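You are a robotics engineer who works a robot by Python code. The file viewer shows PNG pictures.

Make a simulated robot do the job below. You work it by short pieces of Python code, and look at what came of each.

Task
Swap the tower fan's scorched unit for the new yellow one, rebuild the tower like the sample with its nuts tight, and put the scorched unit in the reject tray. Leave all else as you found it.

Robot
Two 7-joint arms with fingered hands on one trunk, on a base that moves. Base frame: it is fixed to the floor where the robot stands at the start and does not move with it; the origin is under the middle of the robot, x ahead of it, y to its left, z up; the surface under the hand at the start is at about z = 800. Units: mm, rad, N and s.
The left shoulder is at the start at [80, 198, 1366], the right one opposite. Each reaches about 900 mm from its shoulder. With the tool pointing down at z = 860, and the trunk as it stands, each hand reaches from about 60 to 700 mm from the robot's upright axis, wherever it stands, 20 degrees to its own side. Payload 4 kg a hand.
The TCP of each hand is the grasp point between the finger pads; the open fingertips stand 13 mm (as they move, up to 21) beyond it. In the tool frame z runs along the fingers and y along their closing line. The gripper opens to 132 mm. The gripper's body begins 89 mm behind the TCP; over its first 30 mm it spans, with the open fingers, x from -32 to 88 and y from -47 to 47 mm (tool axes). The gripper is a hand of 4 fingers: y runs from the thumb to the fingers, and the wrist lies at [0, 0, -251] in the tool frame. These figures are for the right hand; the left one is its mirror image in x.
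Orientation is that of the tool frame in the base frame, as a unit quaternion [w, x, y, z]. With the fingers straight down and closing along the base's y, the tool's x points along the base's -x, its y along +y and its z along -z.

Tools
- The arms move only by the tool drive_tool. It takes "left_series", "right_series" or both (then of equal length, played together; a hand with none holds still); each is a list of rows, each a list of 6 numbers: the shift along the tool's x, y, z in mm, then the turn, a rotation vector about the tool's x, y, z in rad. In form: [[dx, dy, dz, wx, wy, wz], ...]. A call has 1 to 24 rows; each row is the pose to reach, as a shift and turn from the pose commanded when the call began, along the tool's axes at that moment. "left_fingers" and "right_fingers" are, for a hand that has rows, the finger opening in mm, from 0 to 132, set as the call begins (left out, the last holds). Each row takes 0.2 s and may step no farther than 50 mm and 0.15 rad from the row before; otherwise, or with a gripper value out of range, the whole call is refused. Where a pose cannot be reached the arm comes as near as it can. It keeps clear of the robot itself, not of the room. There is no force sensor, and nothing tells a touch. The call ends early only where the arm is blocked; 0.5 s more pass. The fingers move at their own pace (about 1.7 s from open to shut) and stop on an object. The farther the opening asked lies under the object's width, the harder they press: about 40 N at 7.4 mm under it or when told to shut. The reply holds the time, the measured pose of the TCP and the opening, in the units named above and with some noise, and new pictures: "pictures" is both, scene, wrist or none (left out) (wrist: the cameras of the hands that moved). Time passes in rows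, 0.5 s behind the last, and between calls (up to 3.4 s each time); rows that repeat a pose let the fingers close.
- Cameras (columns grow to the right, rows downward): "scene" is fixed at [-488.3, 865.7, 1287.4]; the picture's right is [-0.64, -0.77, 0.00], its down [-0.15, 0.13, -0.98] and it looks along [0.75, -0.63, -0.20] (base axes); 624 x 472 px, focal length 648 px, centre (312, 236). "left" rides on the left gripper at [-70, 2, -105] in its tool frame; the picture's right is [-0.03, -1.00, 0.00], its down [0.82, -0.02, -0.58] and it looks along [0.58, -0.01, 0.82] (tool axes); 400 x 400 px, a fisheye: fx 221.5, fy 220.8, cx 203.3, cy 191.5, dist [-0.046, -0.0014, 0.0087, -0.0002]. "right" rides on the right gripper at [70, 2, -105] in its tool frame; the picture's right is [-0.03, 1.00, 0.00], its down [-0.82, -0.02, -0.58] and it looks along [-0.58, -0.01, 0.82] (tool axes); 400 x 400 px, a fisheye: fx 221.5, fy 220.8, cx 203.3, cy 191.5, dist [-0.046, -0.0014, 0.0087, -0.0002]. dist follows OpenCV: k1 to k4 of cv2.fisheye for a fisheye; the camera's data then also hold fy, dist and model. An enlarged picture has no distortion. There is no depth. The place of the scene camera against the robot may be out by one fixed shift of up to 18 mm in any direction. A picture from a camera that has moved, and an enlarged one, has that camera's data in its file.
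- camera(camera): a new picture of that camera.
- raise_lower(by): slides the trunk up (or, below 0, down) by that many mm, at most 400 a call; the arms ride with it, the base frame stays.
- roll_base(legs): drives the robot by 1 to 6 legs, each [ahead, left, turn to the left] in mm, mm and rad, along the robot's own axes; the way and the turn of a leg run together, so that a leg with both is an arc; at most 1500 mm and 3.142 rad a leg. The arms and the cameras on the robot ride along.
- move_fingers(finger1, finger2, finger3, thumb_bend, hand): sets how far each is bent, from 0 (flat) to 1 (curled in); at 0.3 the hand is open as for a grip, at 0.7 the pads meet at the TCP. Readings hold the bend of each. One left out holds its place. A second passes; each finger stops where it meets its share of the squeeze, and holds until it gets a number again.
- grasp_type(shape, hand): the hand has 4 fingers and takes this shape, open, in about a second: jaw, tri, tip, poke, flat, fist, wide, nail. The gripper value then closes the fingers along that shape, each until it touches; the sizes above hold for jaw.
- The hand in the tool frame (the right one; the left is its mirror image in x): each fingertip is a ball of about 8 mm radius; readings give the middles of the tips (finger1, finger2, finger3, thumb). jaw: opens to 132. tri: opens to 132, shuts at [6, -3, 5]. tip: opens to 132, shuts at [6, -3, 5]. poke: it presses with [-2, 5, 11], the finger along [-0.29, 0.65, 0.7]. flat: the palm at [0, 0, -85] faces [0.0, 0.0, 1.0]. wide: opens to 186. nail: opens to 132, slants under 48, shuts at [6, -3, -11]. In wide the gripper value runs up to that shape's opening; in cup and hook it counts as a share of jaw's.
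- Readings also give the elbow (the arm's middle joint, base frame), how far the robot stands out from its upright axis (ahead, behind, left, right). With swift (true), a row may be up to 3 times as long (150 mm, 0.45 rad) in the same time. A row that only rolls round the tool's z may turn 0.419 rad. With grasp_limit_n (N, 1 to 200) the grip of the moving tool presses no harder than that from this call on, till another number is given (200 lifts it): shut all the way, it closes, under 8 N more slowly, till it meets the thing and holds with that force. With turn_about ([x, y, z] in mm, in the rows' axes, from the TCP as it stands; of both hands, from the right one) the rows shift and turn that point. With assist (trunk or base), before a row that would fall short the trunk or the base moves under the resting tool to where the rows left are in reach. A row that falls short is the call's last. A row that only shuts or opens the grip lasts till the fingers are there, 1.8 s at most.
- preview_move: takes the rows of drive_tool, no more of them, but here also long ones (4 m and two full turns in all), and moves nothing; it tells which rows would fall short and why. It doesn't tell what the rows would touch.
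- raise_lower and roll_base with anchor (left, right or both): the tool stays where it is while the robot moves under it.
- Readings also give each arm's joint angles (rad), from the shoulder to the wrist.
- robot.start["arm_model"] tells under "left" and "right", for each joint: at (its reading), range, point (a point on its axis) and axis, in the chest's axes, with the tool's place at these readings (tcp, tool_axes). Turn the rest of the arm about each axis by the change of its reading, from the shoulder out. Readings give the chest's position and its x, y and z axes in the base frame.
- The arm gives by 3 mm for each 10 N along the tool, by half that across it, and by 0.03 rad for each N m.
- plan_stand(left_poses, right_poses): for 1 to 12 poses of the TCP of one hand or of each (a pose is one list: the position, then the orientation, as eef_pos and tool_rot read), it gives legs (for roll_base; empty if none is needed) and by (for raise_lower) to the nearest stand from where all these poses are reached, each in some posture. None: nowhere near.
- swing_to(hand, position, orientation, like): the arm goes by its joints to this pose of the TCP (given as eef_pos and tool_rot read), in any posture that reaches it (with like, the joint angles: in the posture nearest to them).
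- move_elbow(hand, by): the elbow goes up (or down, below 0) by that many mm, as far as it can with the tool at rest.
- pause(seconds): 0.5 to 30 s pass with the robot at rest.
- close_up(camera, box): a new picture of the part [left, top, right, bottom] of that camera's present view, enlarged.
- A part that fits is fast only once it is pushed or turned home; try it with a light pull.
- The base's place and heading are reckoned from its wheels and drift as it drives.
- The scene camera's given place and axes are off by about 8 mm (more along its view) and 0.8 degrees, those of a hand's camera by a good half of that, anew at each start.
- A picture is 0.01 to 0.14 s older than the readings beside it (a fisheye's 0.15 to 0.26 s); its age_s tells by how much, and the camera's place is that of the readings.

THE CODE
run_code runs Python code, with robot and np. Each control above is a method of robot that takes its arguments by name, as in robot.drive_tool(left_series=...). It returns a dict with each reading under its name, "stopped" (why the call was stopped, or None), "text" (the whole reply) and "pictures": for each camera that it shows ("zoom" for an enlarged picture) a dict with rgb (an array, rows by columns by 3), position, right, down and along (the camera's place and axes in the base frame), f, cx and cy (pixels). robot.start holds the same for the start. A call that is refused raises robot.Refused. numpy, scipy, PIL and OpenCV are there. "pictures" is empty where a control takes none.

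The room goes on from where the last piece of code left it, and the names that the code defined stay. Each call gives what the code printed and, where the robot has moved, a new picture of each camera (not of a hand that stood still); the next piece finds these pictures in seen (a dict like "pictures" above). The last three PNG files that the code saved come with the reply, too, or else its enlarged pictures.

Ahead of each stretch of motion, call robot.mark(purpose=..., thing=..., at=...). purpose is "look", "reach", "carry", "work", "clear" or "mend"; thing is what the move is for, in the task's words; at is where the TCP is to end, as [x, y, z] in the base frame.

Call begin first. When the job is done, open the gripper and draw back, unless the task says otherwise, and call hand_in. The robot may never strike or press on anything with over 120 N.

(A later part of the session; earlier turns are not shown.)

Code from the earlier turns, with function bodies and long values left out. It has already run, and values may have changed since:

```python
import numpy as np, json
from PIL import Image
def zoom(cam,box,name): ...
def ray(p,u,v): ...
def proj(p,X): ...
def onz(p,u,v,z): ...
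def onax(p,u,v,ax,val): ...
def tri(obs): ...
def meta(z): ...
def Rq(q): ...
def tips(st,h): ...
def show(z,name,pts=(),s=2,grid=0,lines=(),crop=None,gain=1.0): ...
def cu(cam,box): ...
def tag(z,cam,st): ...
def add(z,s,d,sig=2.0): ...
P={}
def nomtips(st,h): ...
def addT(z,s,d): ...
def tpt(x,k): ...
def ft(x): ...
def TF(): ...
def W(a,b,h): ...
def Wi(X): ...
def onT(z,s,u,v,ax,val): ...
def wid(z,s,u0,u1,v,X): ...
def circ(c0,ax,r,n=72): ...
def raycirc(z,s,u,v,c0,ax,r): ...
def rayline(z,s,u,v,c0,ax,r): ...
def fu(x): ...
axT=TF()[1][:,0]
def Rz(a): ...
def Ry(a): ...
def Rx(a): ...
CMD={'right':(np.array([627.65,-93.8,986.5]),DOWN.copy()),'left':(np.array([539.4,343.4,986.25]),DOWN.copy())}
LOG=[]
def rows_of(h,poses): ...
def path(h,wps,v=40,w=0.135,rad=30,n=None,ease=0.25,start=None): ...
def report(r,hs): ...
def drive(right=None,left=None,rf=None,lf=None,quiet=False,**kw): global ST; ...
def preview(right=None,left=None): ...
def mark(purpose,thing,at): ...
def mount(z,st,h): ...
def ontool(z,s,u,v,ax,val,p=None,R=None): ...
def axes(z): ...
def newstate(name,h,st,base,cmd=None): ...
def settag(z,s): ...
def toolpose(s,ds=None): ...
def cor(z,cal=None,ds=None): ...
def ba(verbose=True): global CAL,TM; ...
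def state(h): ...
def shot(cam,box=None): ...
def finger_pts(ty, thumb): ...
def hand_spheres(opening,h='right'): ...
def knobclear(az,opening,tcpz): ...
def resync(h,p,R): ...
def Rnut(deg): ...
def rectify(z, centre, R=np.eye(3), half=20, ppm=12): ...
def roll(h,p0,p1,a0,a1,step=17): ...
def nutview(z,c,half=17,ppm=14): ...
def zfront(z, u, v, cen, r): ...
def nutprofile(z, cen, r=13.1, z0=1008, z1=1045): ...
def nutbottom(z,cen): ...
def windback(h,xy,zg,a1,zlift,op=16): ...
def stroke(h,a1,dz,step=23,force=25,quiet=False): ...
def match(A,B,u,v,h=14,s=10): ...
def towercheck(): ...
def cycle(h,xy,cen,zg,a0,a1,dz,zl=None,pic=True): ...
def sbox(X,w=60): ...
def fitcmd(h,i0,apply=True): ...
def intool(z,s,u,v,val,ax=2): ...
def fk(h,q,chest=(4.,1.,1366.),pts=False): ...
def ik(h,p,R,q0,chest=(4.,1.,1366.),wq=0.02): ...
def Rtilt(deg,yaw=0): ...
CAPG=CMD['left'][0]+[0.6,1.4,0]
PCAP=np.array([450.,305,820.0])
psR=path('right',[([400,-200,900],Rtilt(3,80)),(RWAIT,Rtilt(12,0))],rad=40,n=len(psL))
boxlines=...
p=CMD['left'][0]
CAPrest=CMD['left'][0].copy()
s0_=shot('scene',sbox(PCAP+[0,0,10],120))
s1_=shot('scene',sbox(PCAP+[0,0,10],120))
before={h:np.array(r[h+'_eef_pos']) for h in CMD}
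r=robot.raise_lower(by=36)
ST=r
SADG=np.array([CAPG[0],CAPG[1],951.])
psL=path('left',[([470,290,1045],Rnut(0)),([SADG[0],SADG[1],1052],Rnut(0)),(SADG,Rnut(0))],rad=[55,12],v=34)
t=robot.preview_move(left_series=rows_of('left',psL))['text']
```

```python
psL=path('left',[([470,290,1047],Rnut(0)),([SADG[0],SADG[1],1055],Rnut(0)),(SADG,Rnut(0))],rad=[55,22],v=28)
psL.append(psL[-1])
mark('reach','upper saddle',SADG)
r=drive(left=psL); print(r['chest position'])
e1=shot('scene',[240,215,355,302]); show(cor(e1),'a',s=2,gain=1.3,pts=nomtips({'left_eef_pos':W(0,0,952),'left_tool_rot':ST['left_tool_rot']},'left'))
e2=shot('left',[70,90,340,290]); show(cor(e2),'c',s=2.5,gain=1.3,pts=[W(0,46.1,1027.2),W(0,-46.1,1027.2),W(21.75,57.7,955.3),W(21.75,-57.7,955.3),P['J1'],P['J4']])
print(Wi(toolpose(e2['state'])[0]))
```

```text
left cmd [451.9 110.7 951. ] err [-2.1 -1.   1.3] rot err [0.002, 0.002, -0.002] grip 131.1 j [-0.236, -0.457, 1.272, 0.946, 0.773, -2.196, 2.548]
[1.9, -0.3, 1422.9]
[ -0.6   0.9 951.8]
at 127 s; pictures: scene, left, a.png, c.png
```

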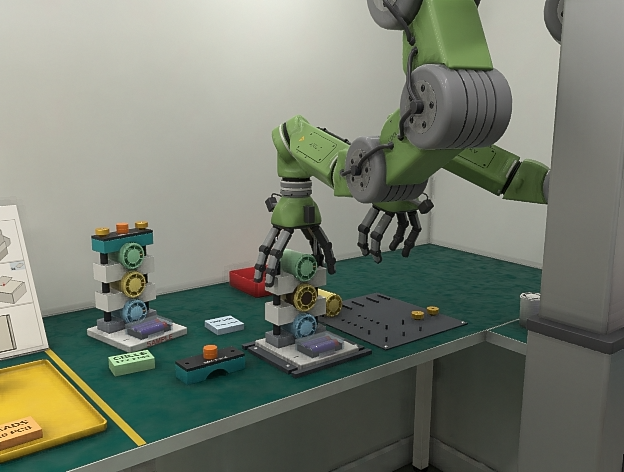

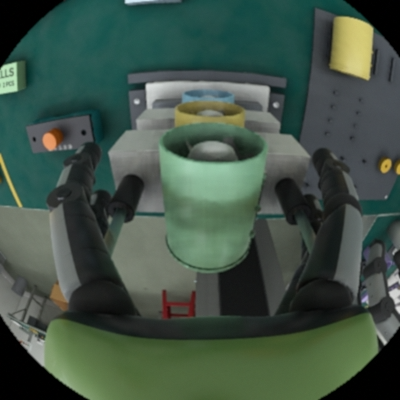

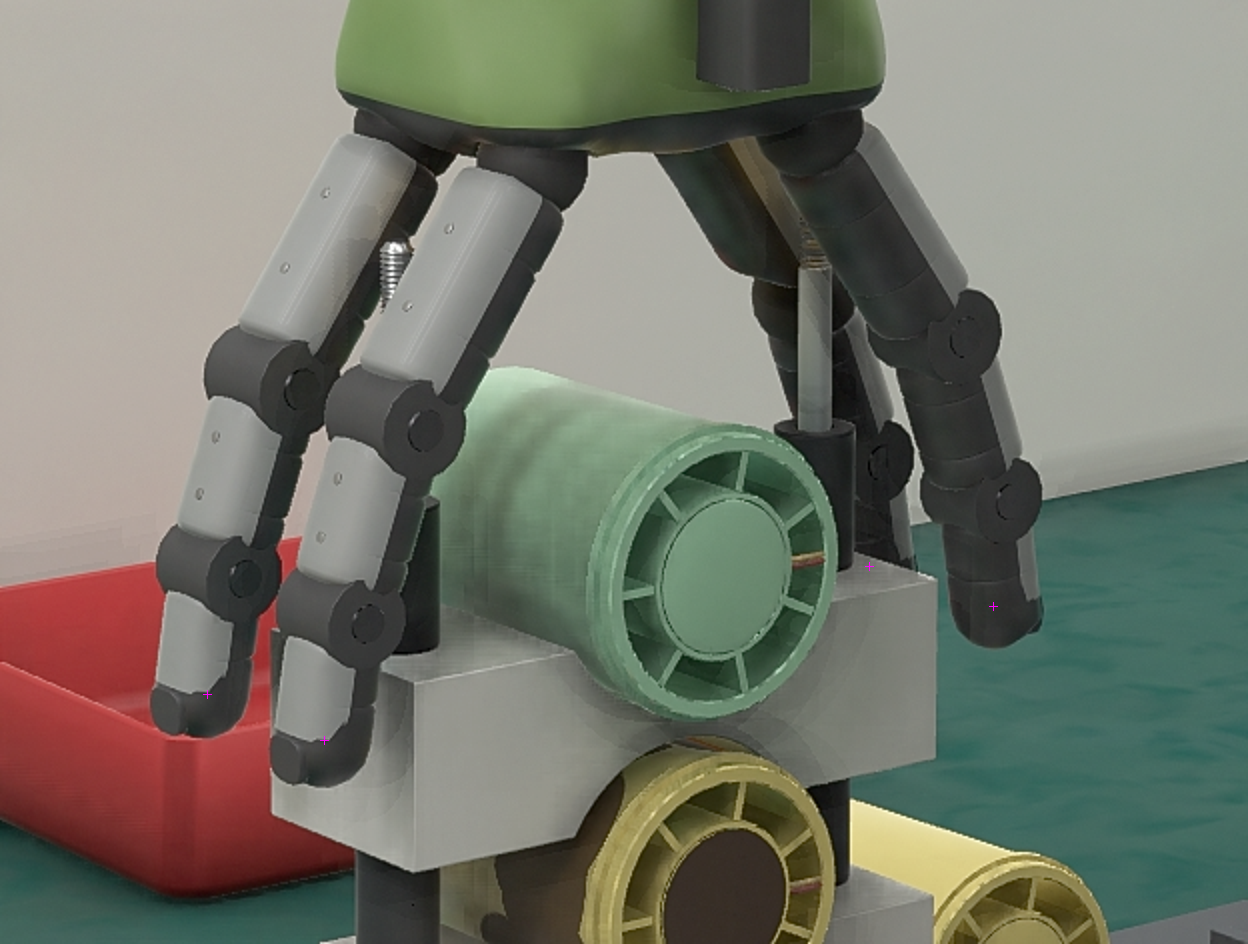

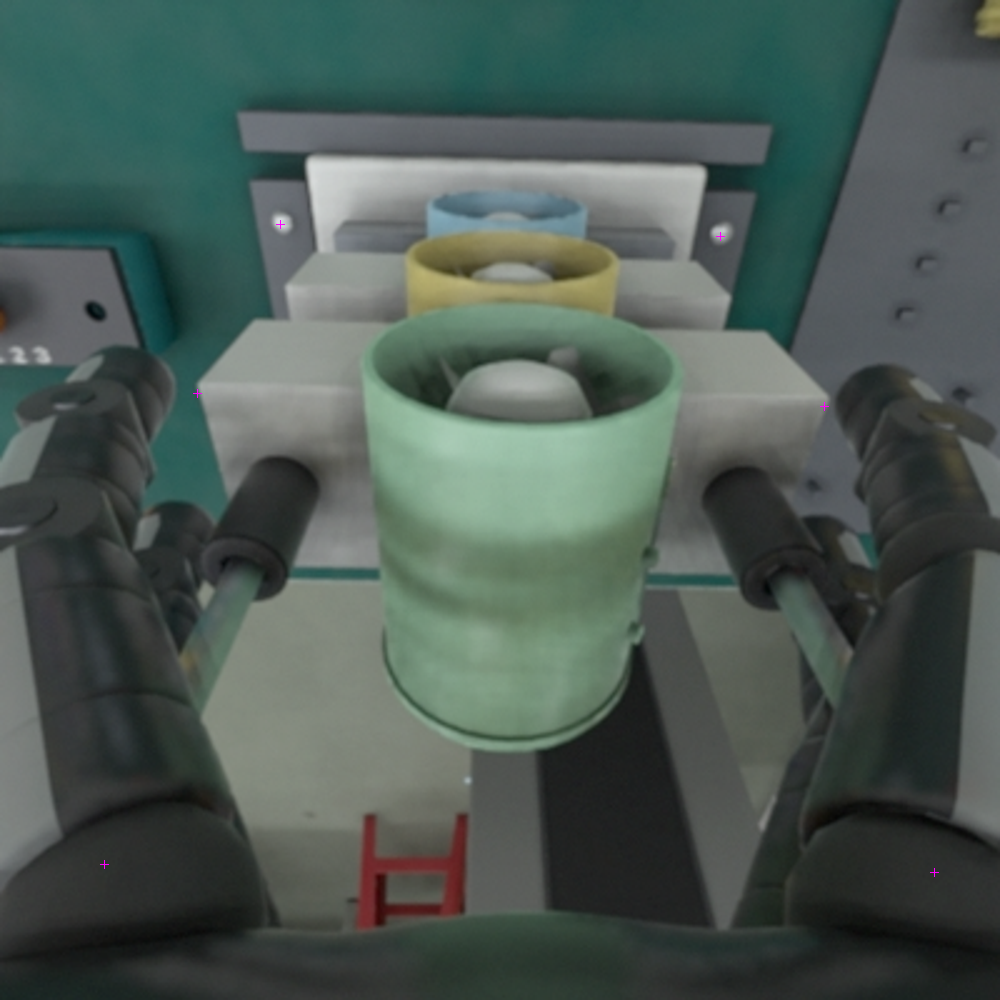

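```python
SAD0=e1
SADG=CMD['left'][0]+[1.9,-1.4,0]
r=drive(left=[(SADG,Rnut(0))]*4,lf=109); print(r['left_fingertips'])
e3=shot('scene',[240,215,355,302])
for nm,uv in [('sad nl top',(415,681)),('sad nr',(935,578)),('sad nl bot',(414,870)),('green',(805,560)),('spacer R',(815,428))]:
    d,q=match(e1,e3,uv[0]/2,uv[1]/2); print(nm,(d/2.9).round(2).tolist(),round(float(q),2))
SADh=shot('left',[70,90,340,290]); show(cor(SADh),'c',s=2,gain=1.3)
```

```text
left cmd [453.8 109.3 951. ] err [-1.2 -1.5  2. ] rot err [0.002, 0.002, -0.002] grip 115.1 j [-0.237, -0.445, 1.267, 0.937, 0.771, -2.194, 2.548]
[[-18.4, 62.4, 6.7], [18.6, 61.6, 7.2], [17.7, -62.7, 7.2], [-18.5, -62.9, 6.9]]
sad nl top [1.67, -0.65] 0.73
sad nr [-0.02, 0.46] 0.72
sad nl bot [0.46, -0.37] 0.99
green [0.33, -0.43] 0.94
spacer R [0.02, -0.4] 0.68
at 128 s; pictures: scene, left, c.png
```

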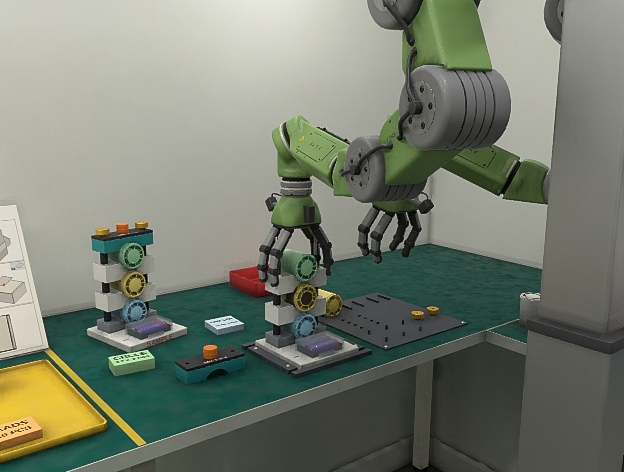

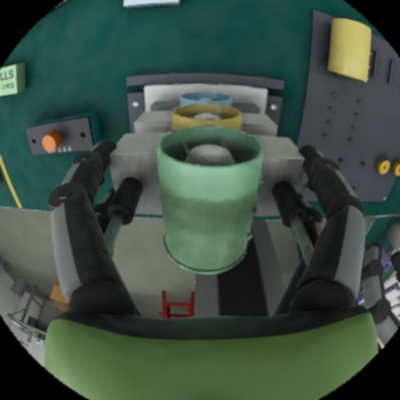

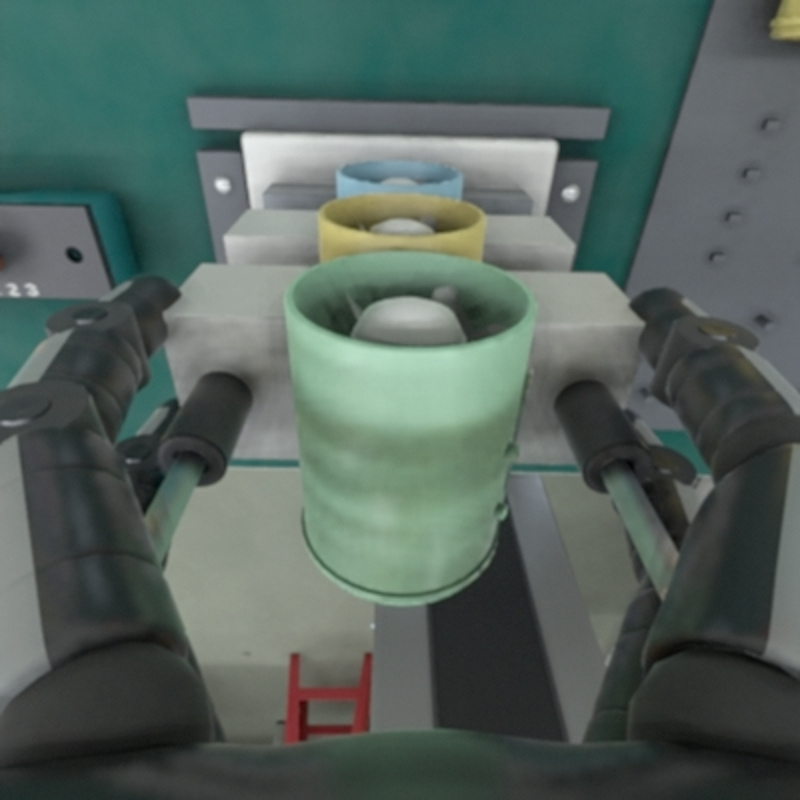

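```python
SPB=[[105,150,175,220],[240,150,310,220]]
def spshots(): return [shot('left',b) for b in SPB]
sp0=spshots()
mark('carry','upper saddle',SADG+[0,0,113])
r=drive(left=[(SADG+[0,0,z],Rnut(0)) for z in (2,6,13,22,31,38,42,42)]); print(r['left_fingertips'])
sp1=spshots()
Image.fromarray((255*(np.vstack([np.hstack([z['rgb'] for z in s]) for s in (sp0,sp1)])/255.)**0.6).astype(np.uint8)).save('c.png')
e3=shot('scene',[235,215,375,345]); show(cor(e3),'a',s=2,gain=1.3)
```

```text
left cmd [453.8 109.3 993. ] err [-0.5 -1.   0.1] rot err [0.0, 0.0, -0.002] grip 114.4 j [-0.236, -0.482, 1.401, 0.93, 0.871, -2.346, 2.648]
[[-18.4, 62.4, 6.7], [18.6, 61.6, 7.2], [17.7, -62.7, 7.2], [-18.5, -62.9, 6.9]]
at 130 s; pictures: scene, left, c.png, a.png
```

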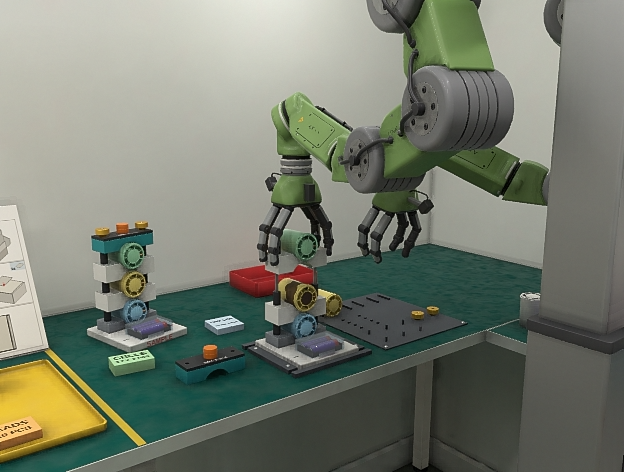

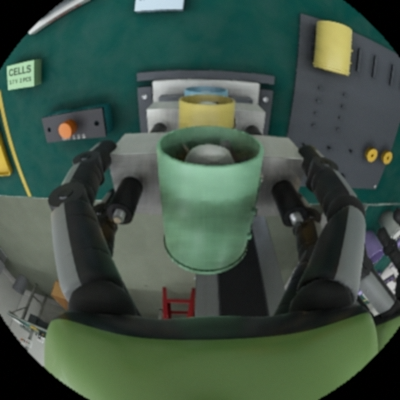

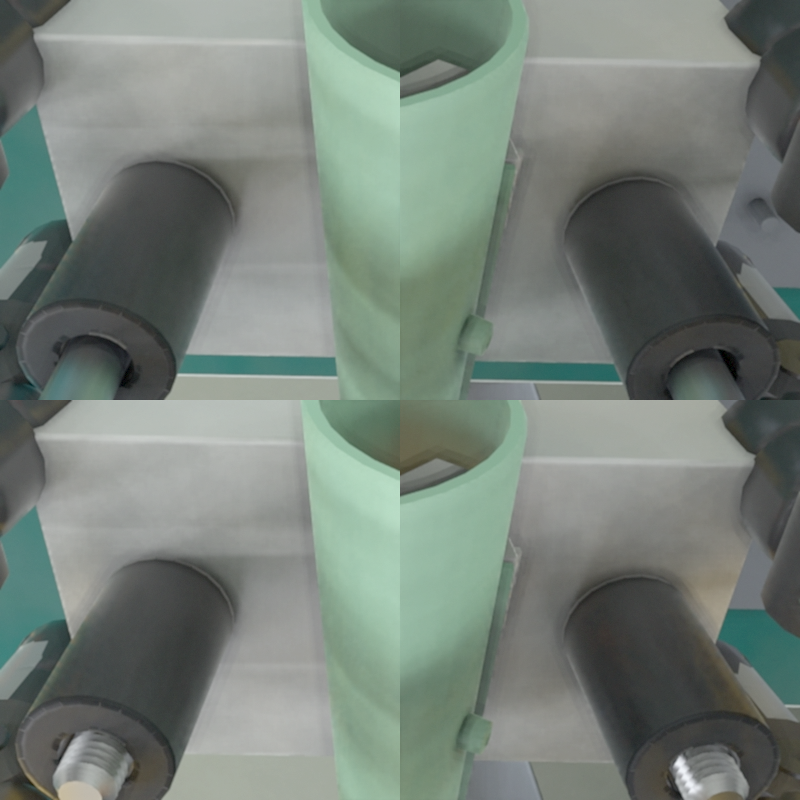

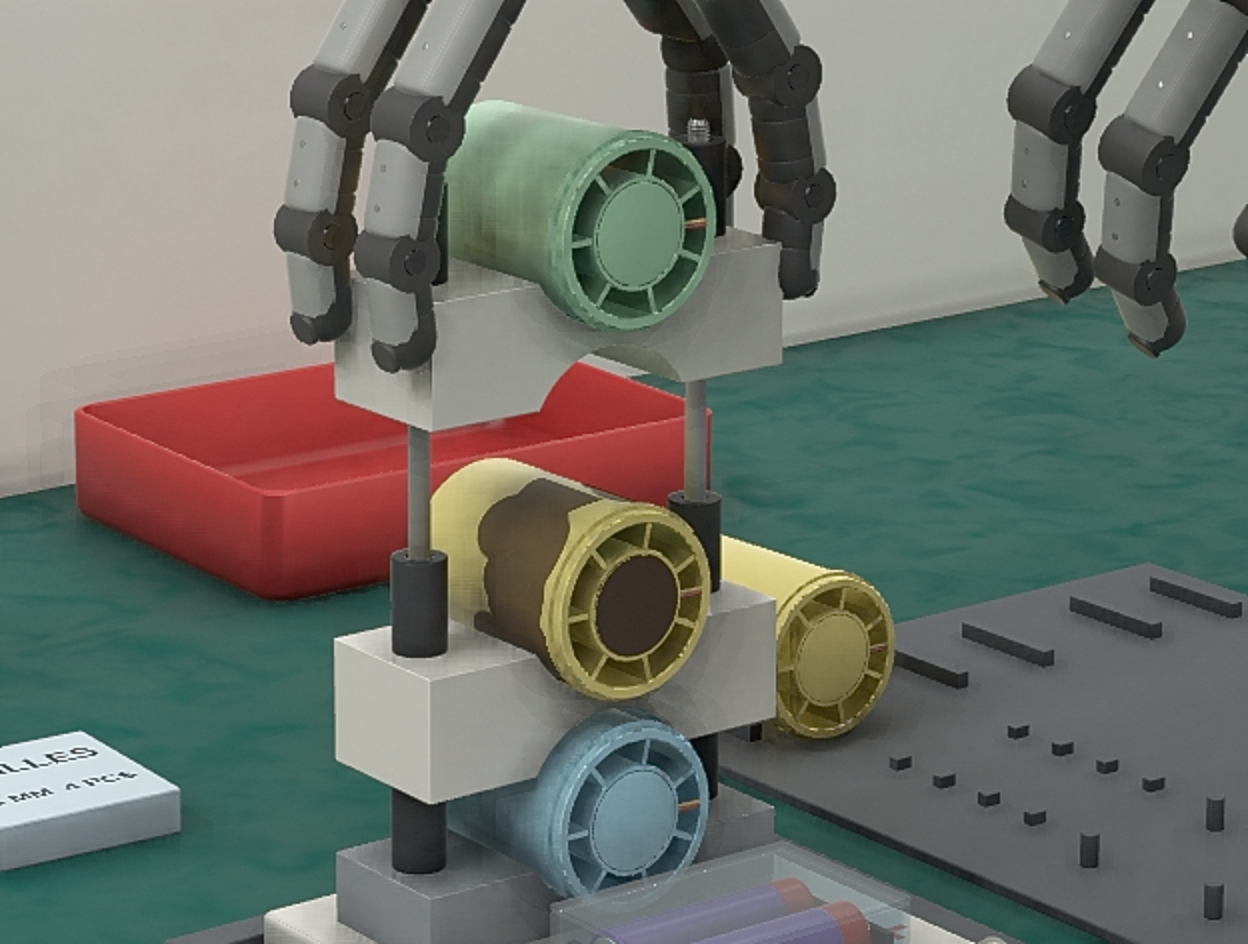

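```python
r=drive(left=[(SADG+[0,0,z],Rnut(0)) for z in (46,54,65,77,89,99,106,110,112,112)]); print(r['left_fingertips'],r['chest position'])
sp2=spshots(); SADUPcmd=CMD['left'][0].copy(); SADUPmeas=dict(ST)
Image.fromarray((255*(np.vstack([np.hstack([z['rgb'] for z in s]) for s in (sp1,sp2)])/255.)**0.6).astype(np.uint8)).save('c.png')
SADUP=shot('scene',[250,185,354,263]); show(cor(SADUP),'a',s=2,gain=1.3,lines=boxlines(W(0,0,922+112),TF()[1],(43.5,115.4,33.4)))
SADUPh=shot('left',[120,60,300,180]); show(SADUPh,'b',s=2,gain=1.3)
```

```text
left cmd [ 453.8  109.3 1063. ] err [-1.2 -1.5  2.8] rot err [0.002, -0.0, -0.002] grip 114.4 j [-0.239, -0.501, 1.641, 0.841, 1.072, -2.611, 2.85]
[[-18.4, 62.4, 6.7], [18.6, 61.6, 7.2], [17.7, -62.7, 7.2], [-18.5, -62.9, 6.9]] [1.9, 1.0, 1413.4]
at 132 s; pictures: scene, left, c.png, a.png, b.png
```

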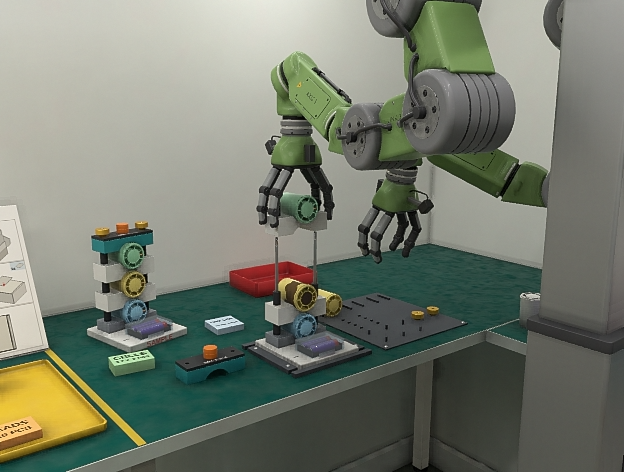

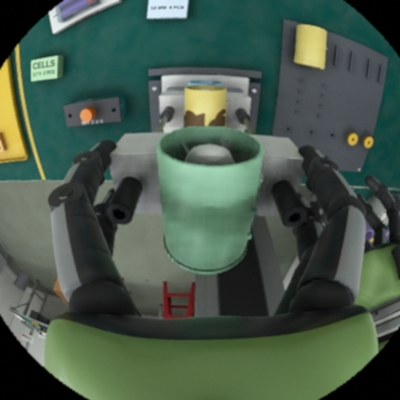

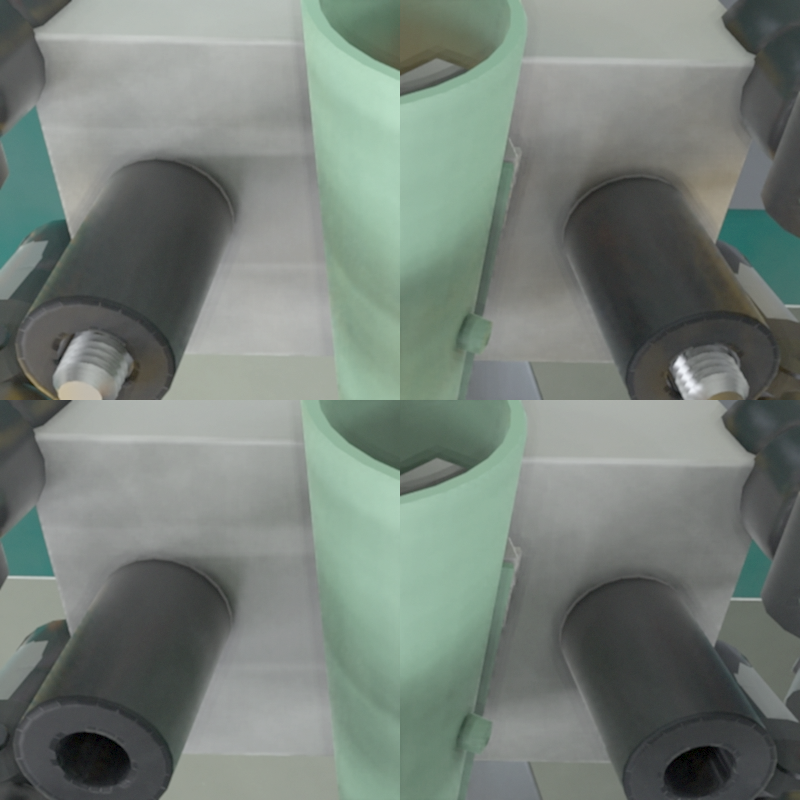

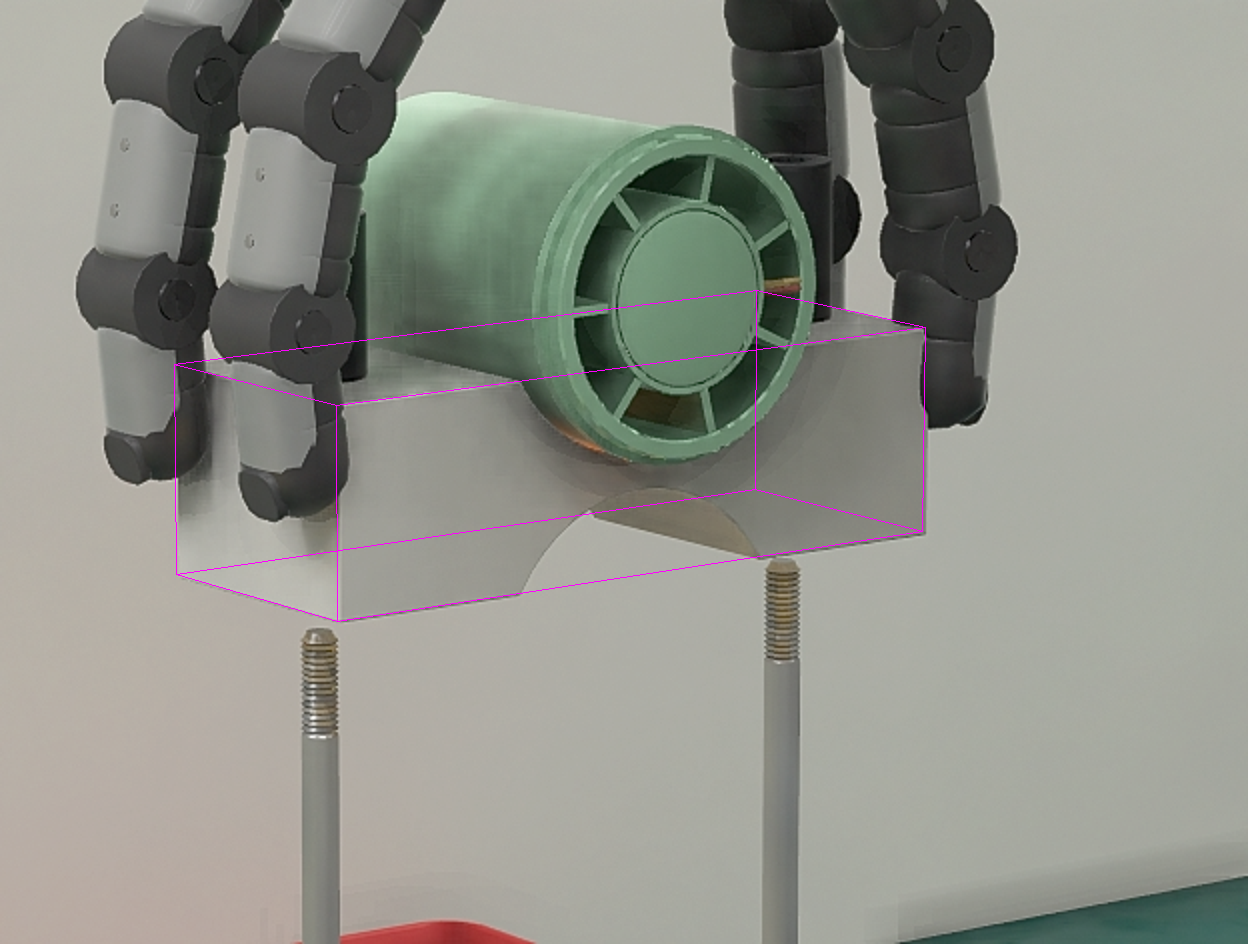

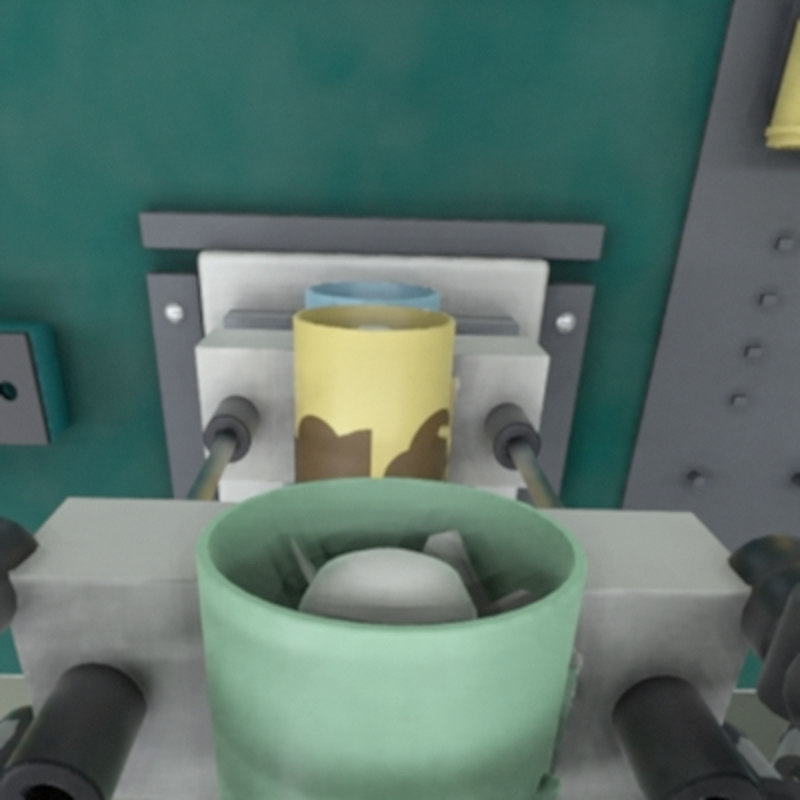

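```python
TH=12; RU=Rtilt(TH)
def pinch_tcp(X,R=None): return np.array(X)-(RU if R is None else R)@np.array([-18,0,5.])
UG=pinch_tcp(W(-16.8,0,909.3)); print(UG)
PRE=UG+TF()[1]@np.array([-36,0,30.])
LHOLD=np.array([505.,305,1066])
psL=path('left',[([482,190,1066],Rnut(0)),(LHOLD,Rnut(0))],rad=60,v=18,ease=0.4)
psR=path('right',[([375,30,965],RU),(PRE,RU)],rad=50,v=26,ease=0.35)
n=len(psL)+4; psR=[CMD['right']]*(n-len(psR)-1)+psR+[psR[-1]]; psL=psL+[psL[-1]]*(n-len(psL))
print(np.array([np.r_[a[0],b[0]] for a,b in zip(psR,psL)]).round(0))
t=robot.preview_move(right_series=rows_of('right',psR),left_series=rows_of('left',psL))['text']; print(t)
```

```text
[415.8 110.2 910.4]
[[ 385.  -70.  981.  456.  116. 1063.]
 [ 385.  -70.  981.  459.  124. 1064.]
 [ 385.  -70.  981.  463.  135. 1064.]
 [ 385.  -70.  981.  467.  147. 1064.]
 [ 385.  -70.  981.  471.  160. 1065.]
 [ 385.  -70.  981.  476.  176. 1065.]
 [ 385.  -70.  981.  481.  193. 1066.]
 [ 385.  -70.  981.  486.  212. 1066.]
 [ 385.  -70.  981.  490.  232. 1066.]
 [ 384.  -59.  979.  494.  251. 1066.]
 [ 382.  -42.  976.  497.  266. 1066.]
 [ 380.  -18.  973.  500.  279. 1066.]
 [ 378.   10.  968.  502.  290. 1066.]
 [ 377.   37.  962.  504.  298. 1066.]
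 [ 377.   62.  955.  505.  305. 1066.]
 [ 378.   84.  949.  505.  305. 1066.]
 [ 379.  101.  944.  505.  305. 1066.]
 [ 380.  111.  940.  505.  305. 1066.]
 [ 380.  111.  940.  505.  305. 1066.]]
every row is in reach
left fingertips at the last pose, as now bent (base frame): [[524.0, 365.0, 1060.0], [488.0, 366.0, 1060.0], [484.0, 241.0, 1060.0], [520.0, 240.0, 1060.0]]
right fingertips at the last pose, as now bent (base frame): [[364.0, 149.0, 933.0], [399.0, 148.0, 941.0], [397.0, 74.0, 940.0], [362.0, 74.0, 933.0]]
at 132 s; pictures: scene
```

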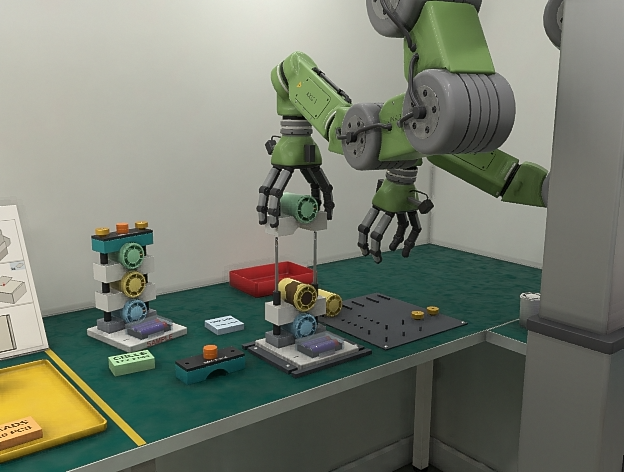

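```python
NEWv=shot('right',[135,140,255,240]); show(cor(NEWv),'c',s=2.2,gain=1.1,pts=[P[k] for k in ('r1n','r2n','r2f','sA1','sB1','matFL')],lines=[circ(np.array([526.5,-57.5,829.6])+k*axT,axT,25.2) for k in (0,68)])
mark('reach','scorched unit',PRE)
r=drive(right=psR,left=psL); print(r['chest position'],r['right_elbow'])
sp3=spshots()
print([match(a,b,*uv,h=30)[0].round(1).tolist() for a,b,uv in zip(sp2,sp3,[(95,350),(300,355)])])
axT=TF()[1][:,0]
u1=shot('right',[110,110,300,290]); show(cor(u1),'a',s=2.5,gain=1.3,pts=[W(-21.75,57.7,895.9),W(-21.75,-57.7,895.9),W(0,46.1,921.6),W(0,-46.1,921.6)],lines=[circ(W(-34.2,0,908.2),axT,25.2),circ(W(34,0,908.2),axT,25.2)])
```

```text
right cmd [379.8 111.3 940.4] err [-0.2  1.2  2.2] rot err [0.001, -0.003, 0.002] grip 59.5 j [-0.902, -0.162, 0.737, 1.323, 2.189, 2.204, 1.679]
left cmd [ 505.  305. 1066.] err [-2.3 -0.5  1.4] rot err [0.0, 0.002, -0.002] grip 114.4 j [0.244, -0.187, 1.452, 0.717, 1.077, -2.616, 2.372]
[2.4, 2.4, 1412.2] [138.3, -121.8, 1125.6]
[[-0.3, -0.6], [0.1, -0.4]]
at 137 s; pictures: scene, right, left, c.png, a.png
```

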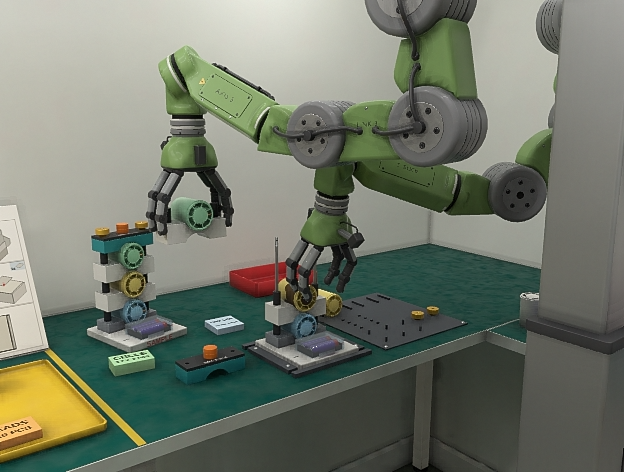

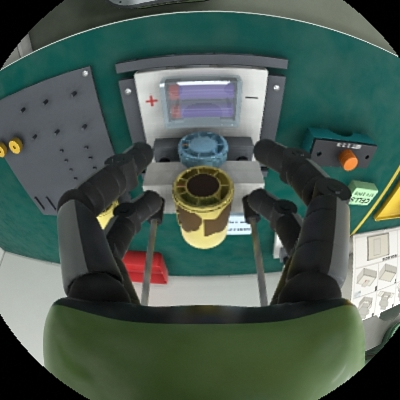

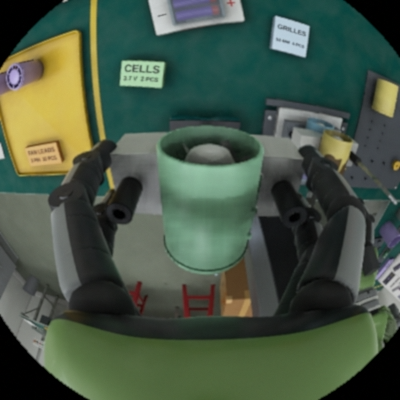

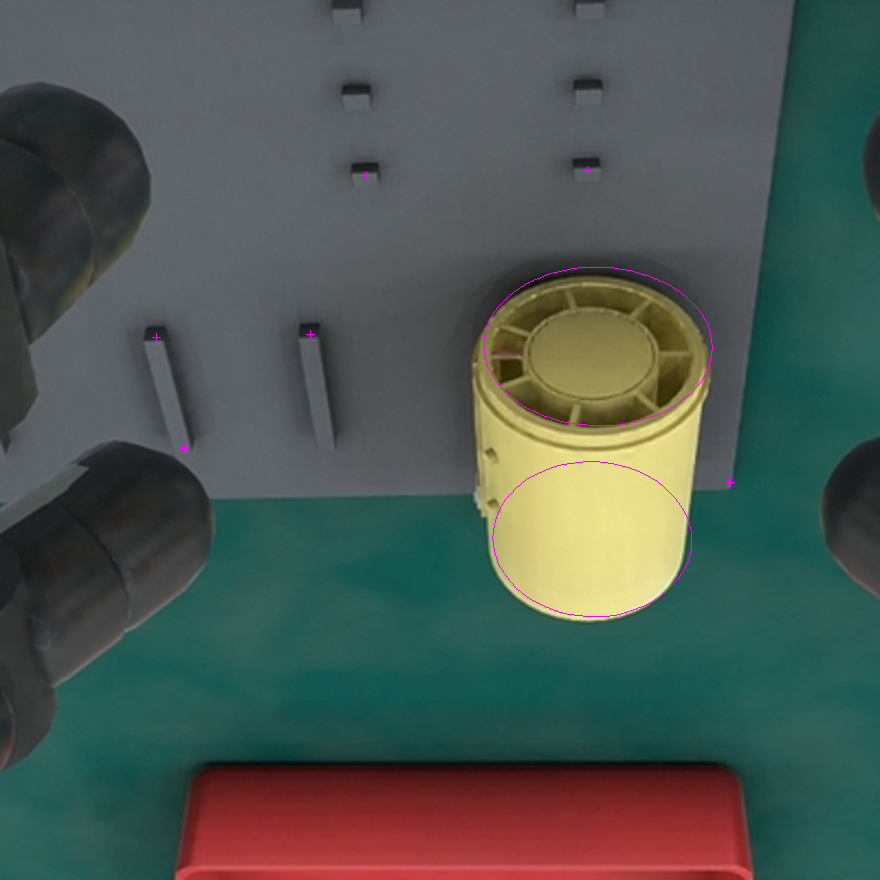

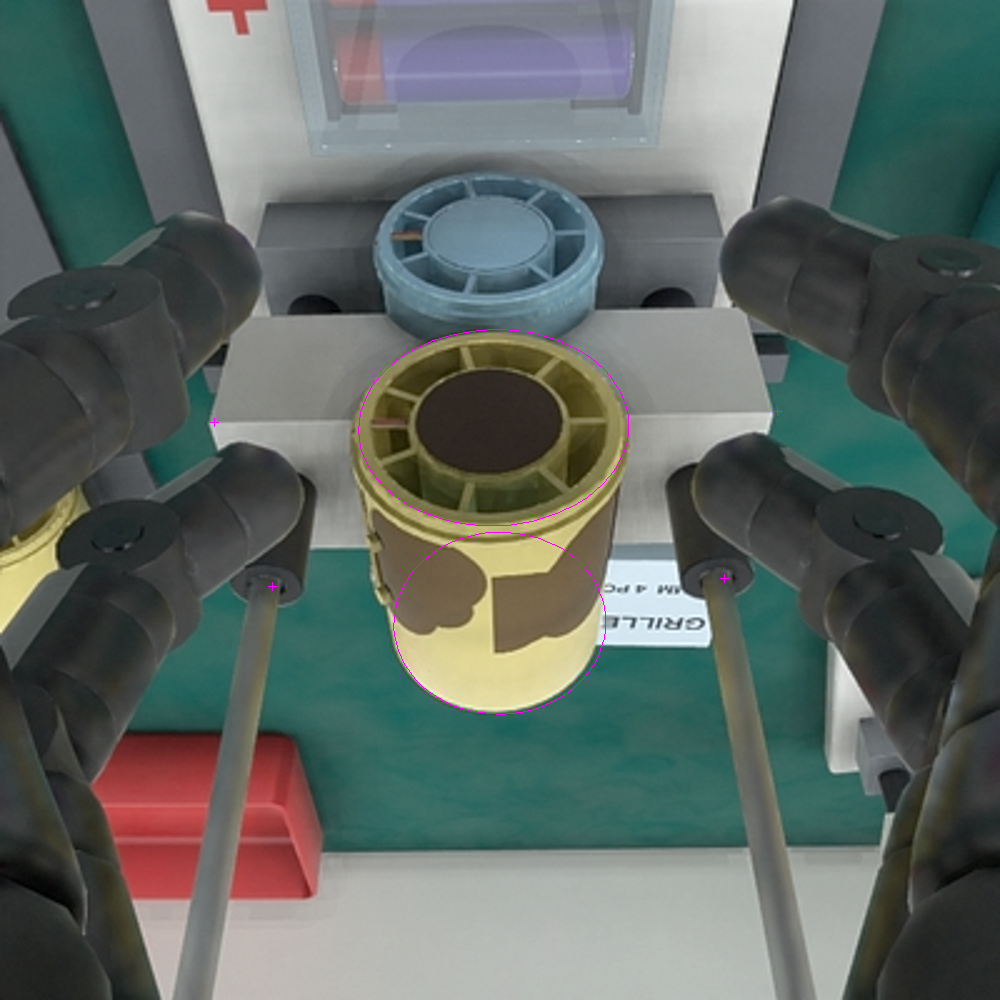

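```python
UGc=UG+[0,-1.1,-0.6]
mark('reach','scorched unit',UGc)
ps=path('right',[(UGc,RU)],v=11,ease=0.4); ps.append(ps[-1])
r=drive(right=ps)
UB=[110,110,300,290]
u2=shot('right',UB); show(cor(u2),'a',s=2.5,gain=1.3,lines=[circ(W(-34.2,0,908.2),axT,25.2),circ(W(34,0,908.2),axT,25.2)])
u2s=shot('scene',[262,255,352,323]); show(cor(u2s),'b',s=2,gain=1.3,pts=tips(ST,'right'))
```

```text
right cmd [415.8 109.1 909.8] err [-0.1 -0.2  1.3] rot err [0.001, -0.001, 0.002] grip 59.5 j [-0.833, -0.056, 0.621, 1.241, 2.293, 2.047, 1.717]
at 139 s; pictures: scene, right, a.png, b.png
```

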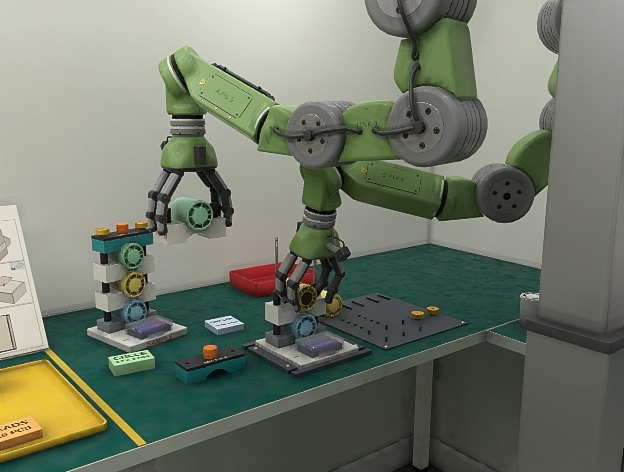

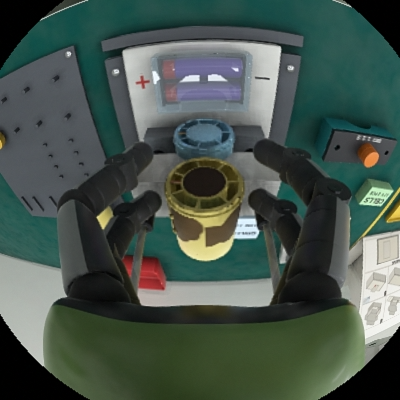

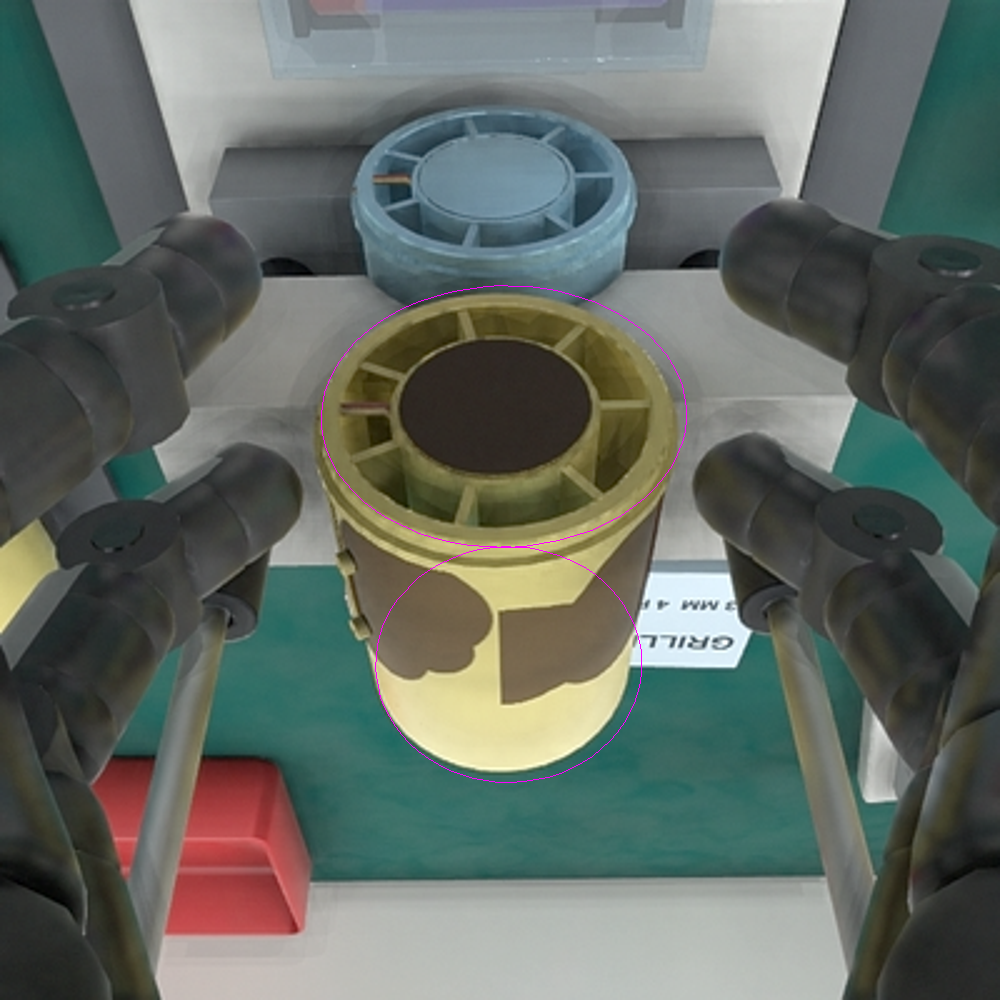

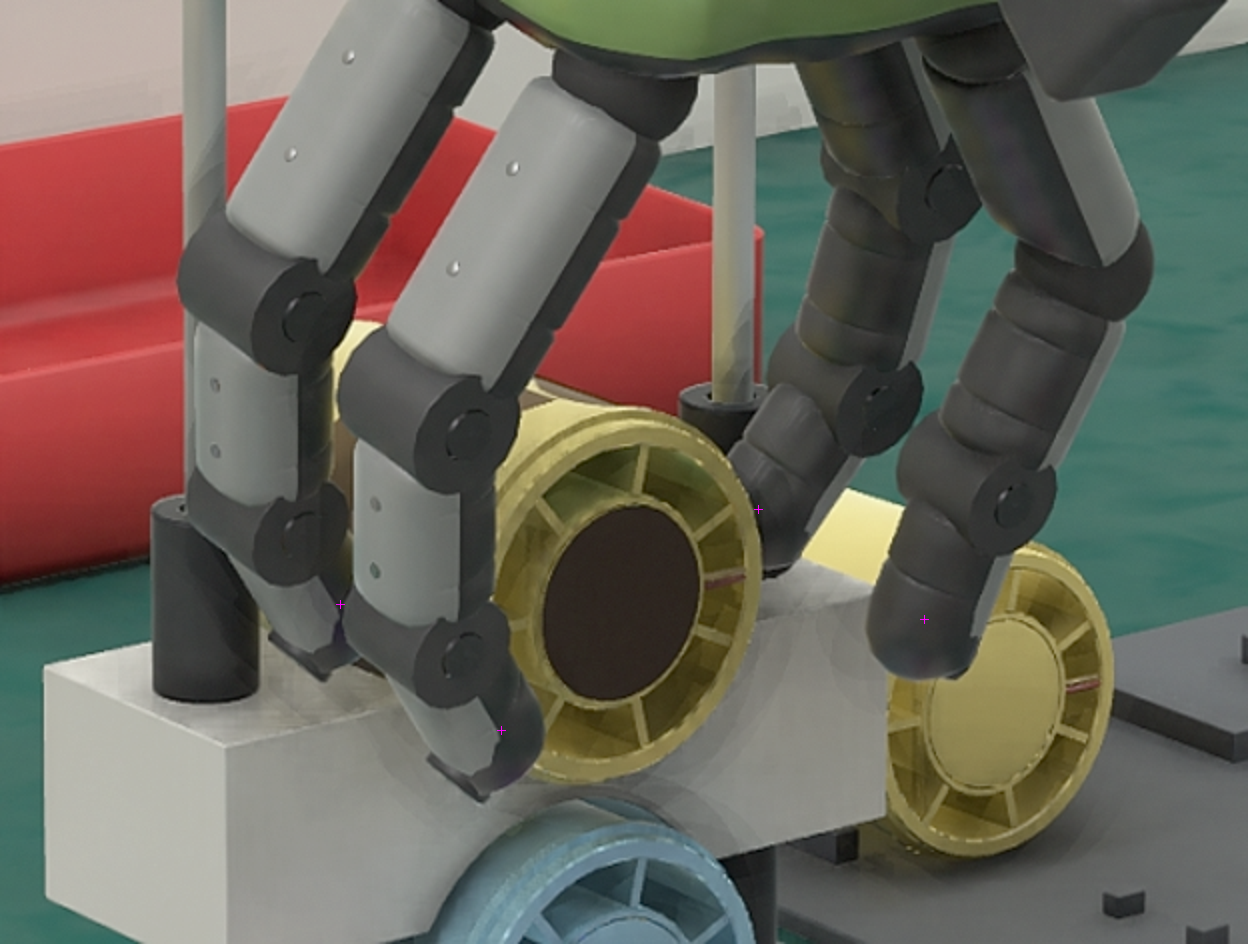

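```python
r=drive(right=[(UGc,RU)]*2,rf=38,grasp_limit_n=40); print(r['right_fingertips'],r['right_bend'])
u3=shot('right',UB)
mark('carry','scorched unit',UGc+[0,0,8])
r=drive(right=[(UGc+[0,0,z],RU) for z in (2,5,8,8)]); print(r['right_fingertips'])
u4=shot('right',UB)
Image.fromarray((255*(np.hstack([u3['rgb'],u4['rgb']])/255.)**0.75).astype(np.uint8)).resize((1400,700),Image.BICUBIC).save('a.png')
u4s=shot('scene',[262,255,352,323]); show(cor(u4s),'b',s=1.5,gain=1.3)
```

```text
right cmd [415.8 109.1 909.8] err [-0.9  0.7  2.9] rot err [0.001, -0.003, 0.0] grip 40.8 j [-0.833, -0.058, 0.623, 1.243, 2.292, 2.047, 1.719]
[[18.2, 27.2, 5.1], [-18.0, 31.1, 5.7], [-18.1, -30.5, 5.9], [17.9, -27.2, 4.6]] [0.59, 0.56, 0.56, 0.58]
right cmd [415.8 109.1 917.8] err [-0.9  1.1  0.7] rot err [0.001, -0.001, 0.002] grip 40.0 j [-0.831, -0.063, 0.639, 1.248, 2.279, 2.072, 1.7]
[[18.2, 27.2, 5.1], [-18.0, 31.1, 5.7], [-18.1, -30.5, 5.9], [17.9, -27.2, 4.6]]
at 141 s; pictures: scene, right, a.png, b.png
```

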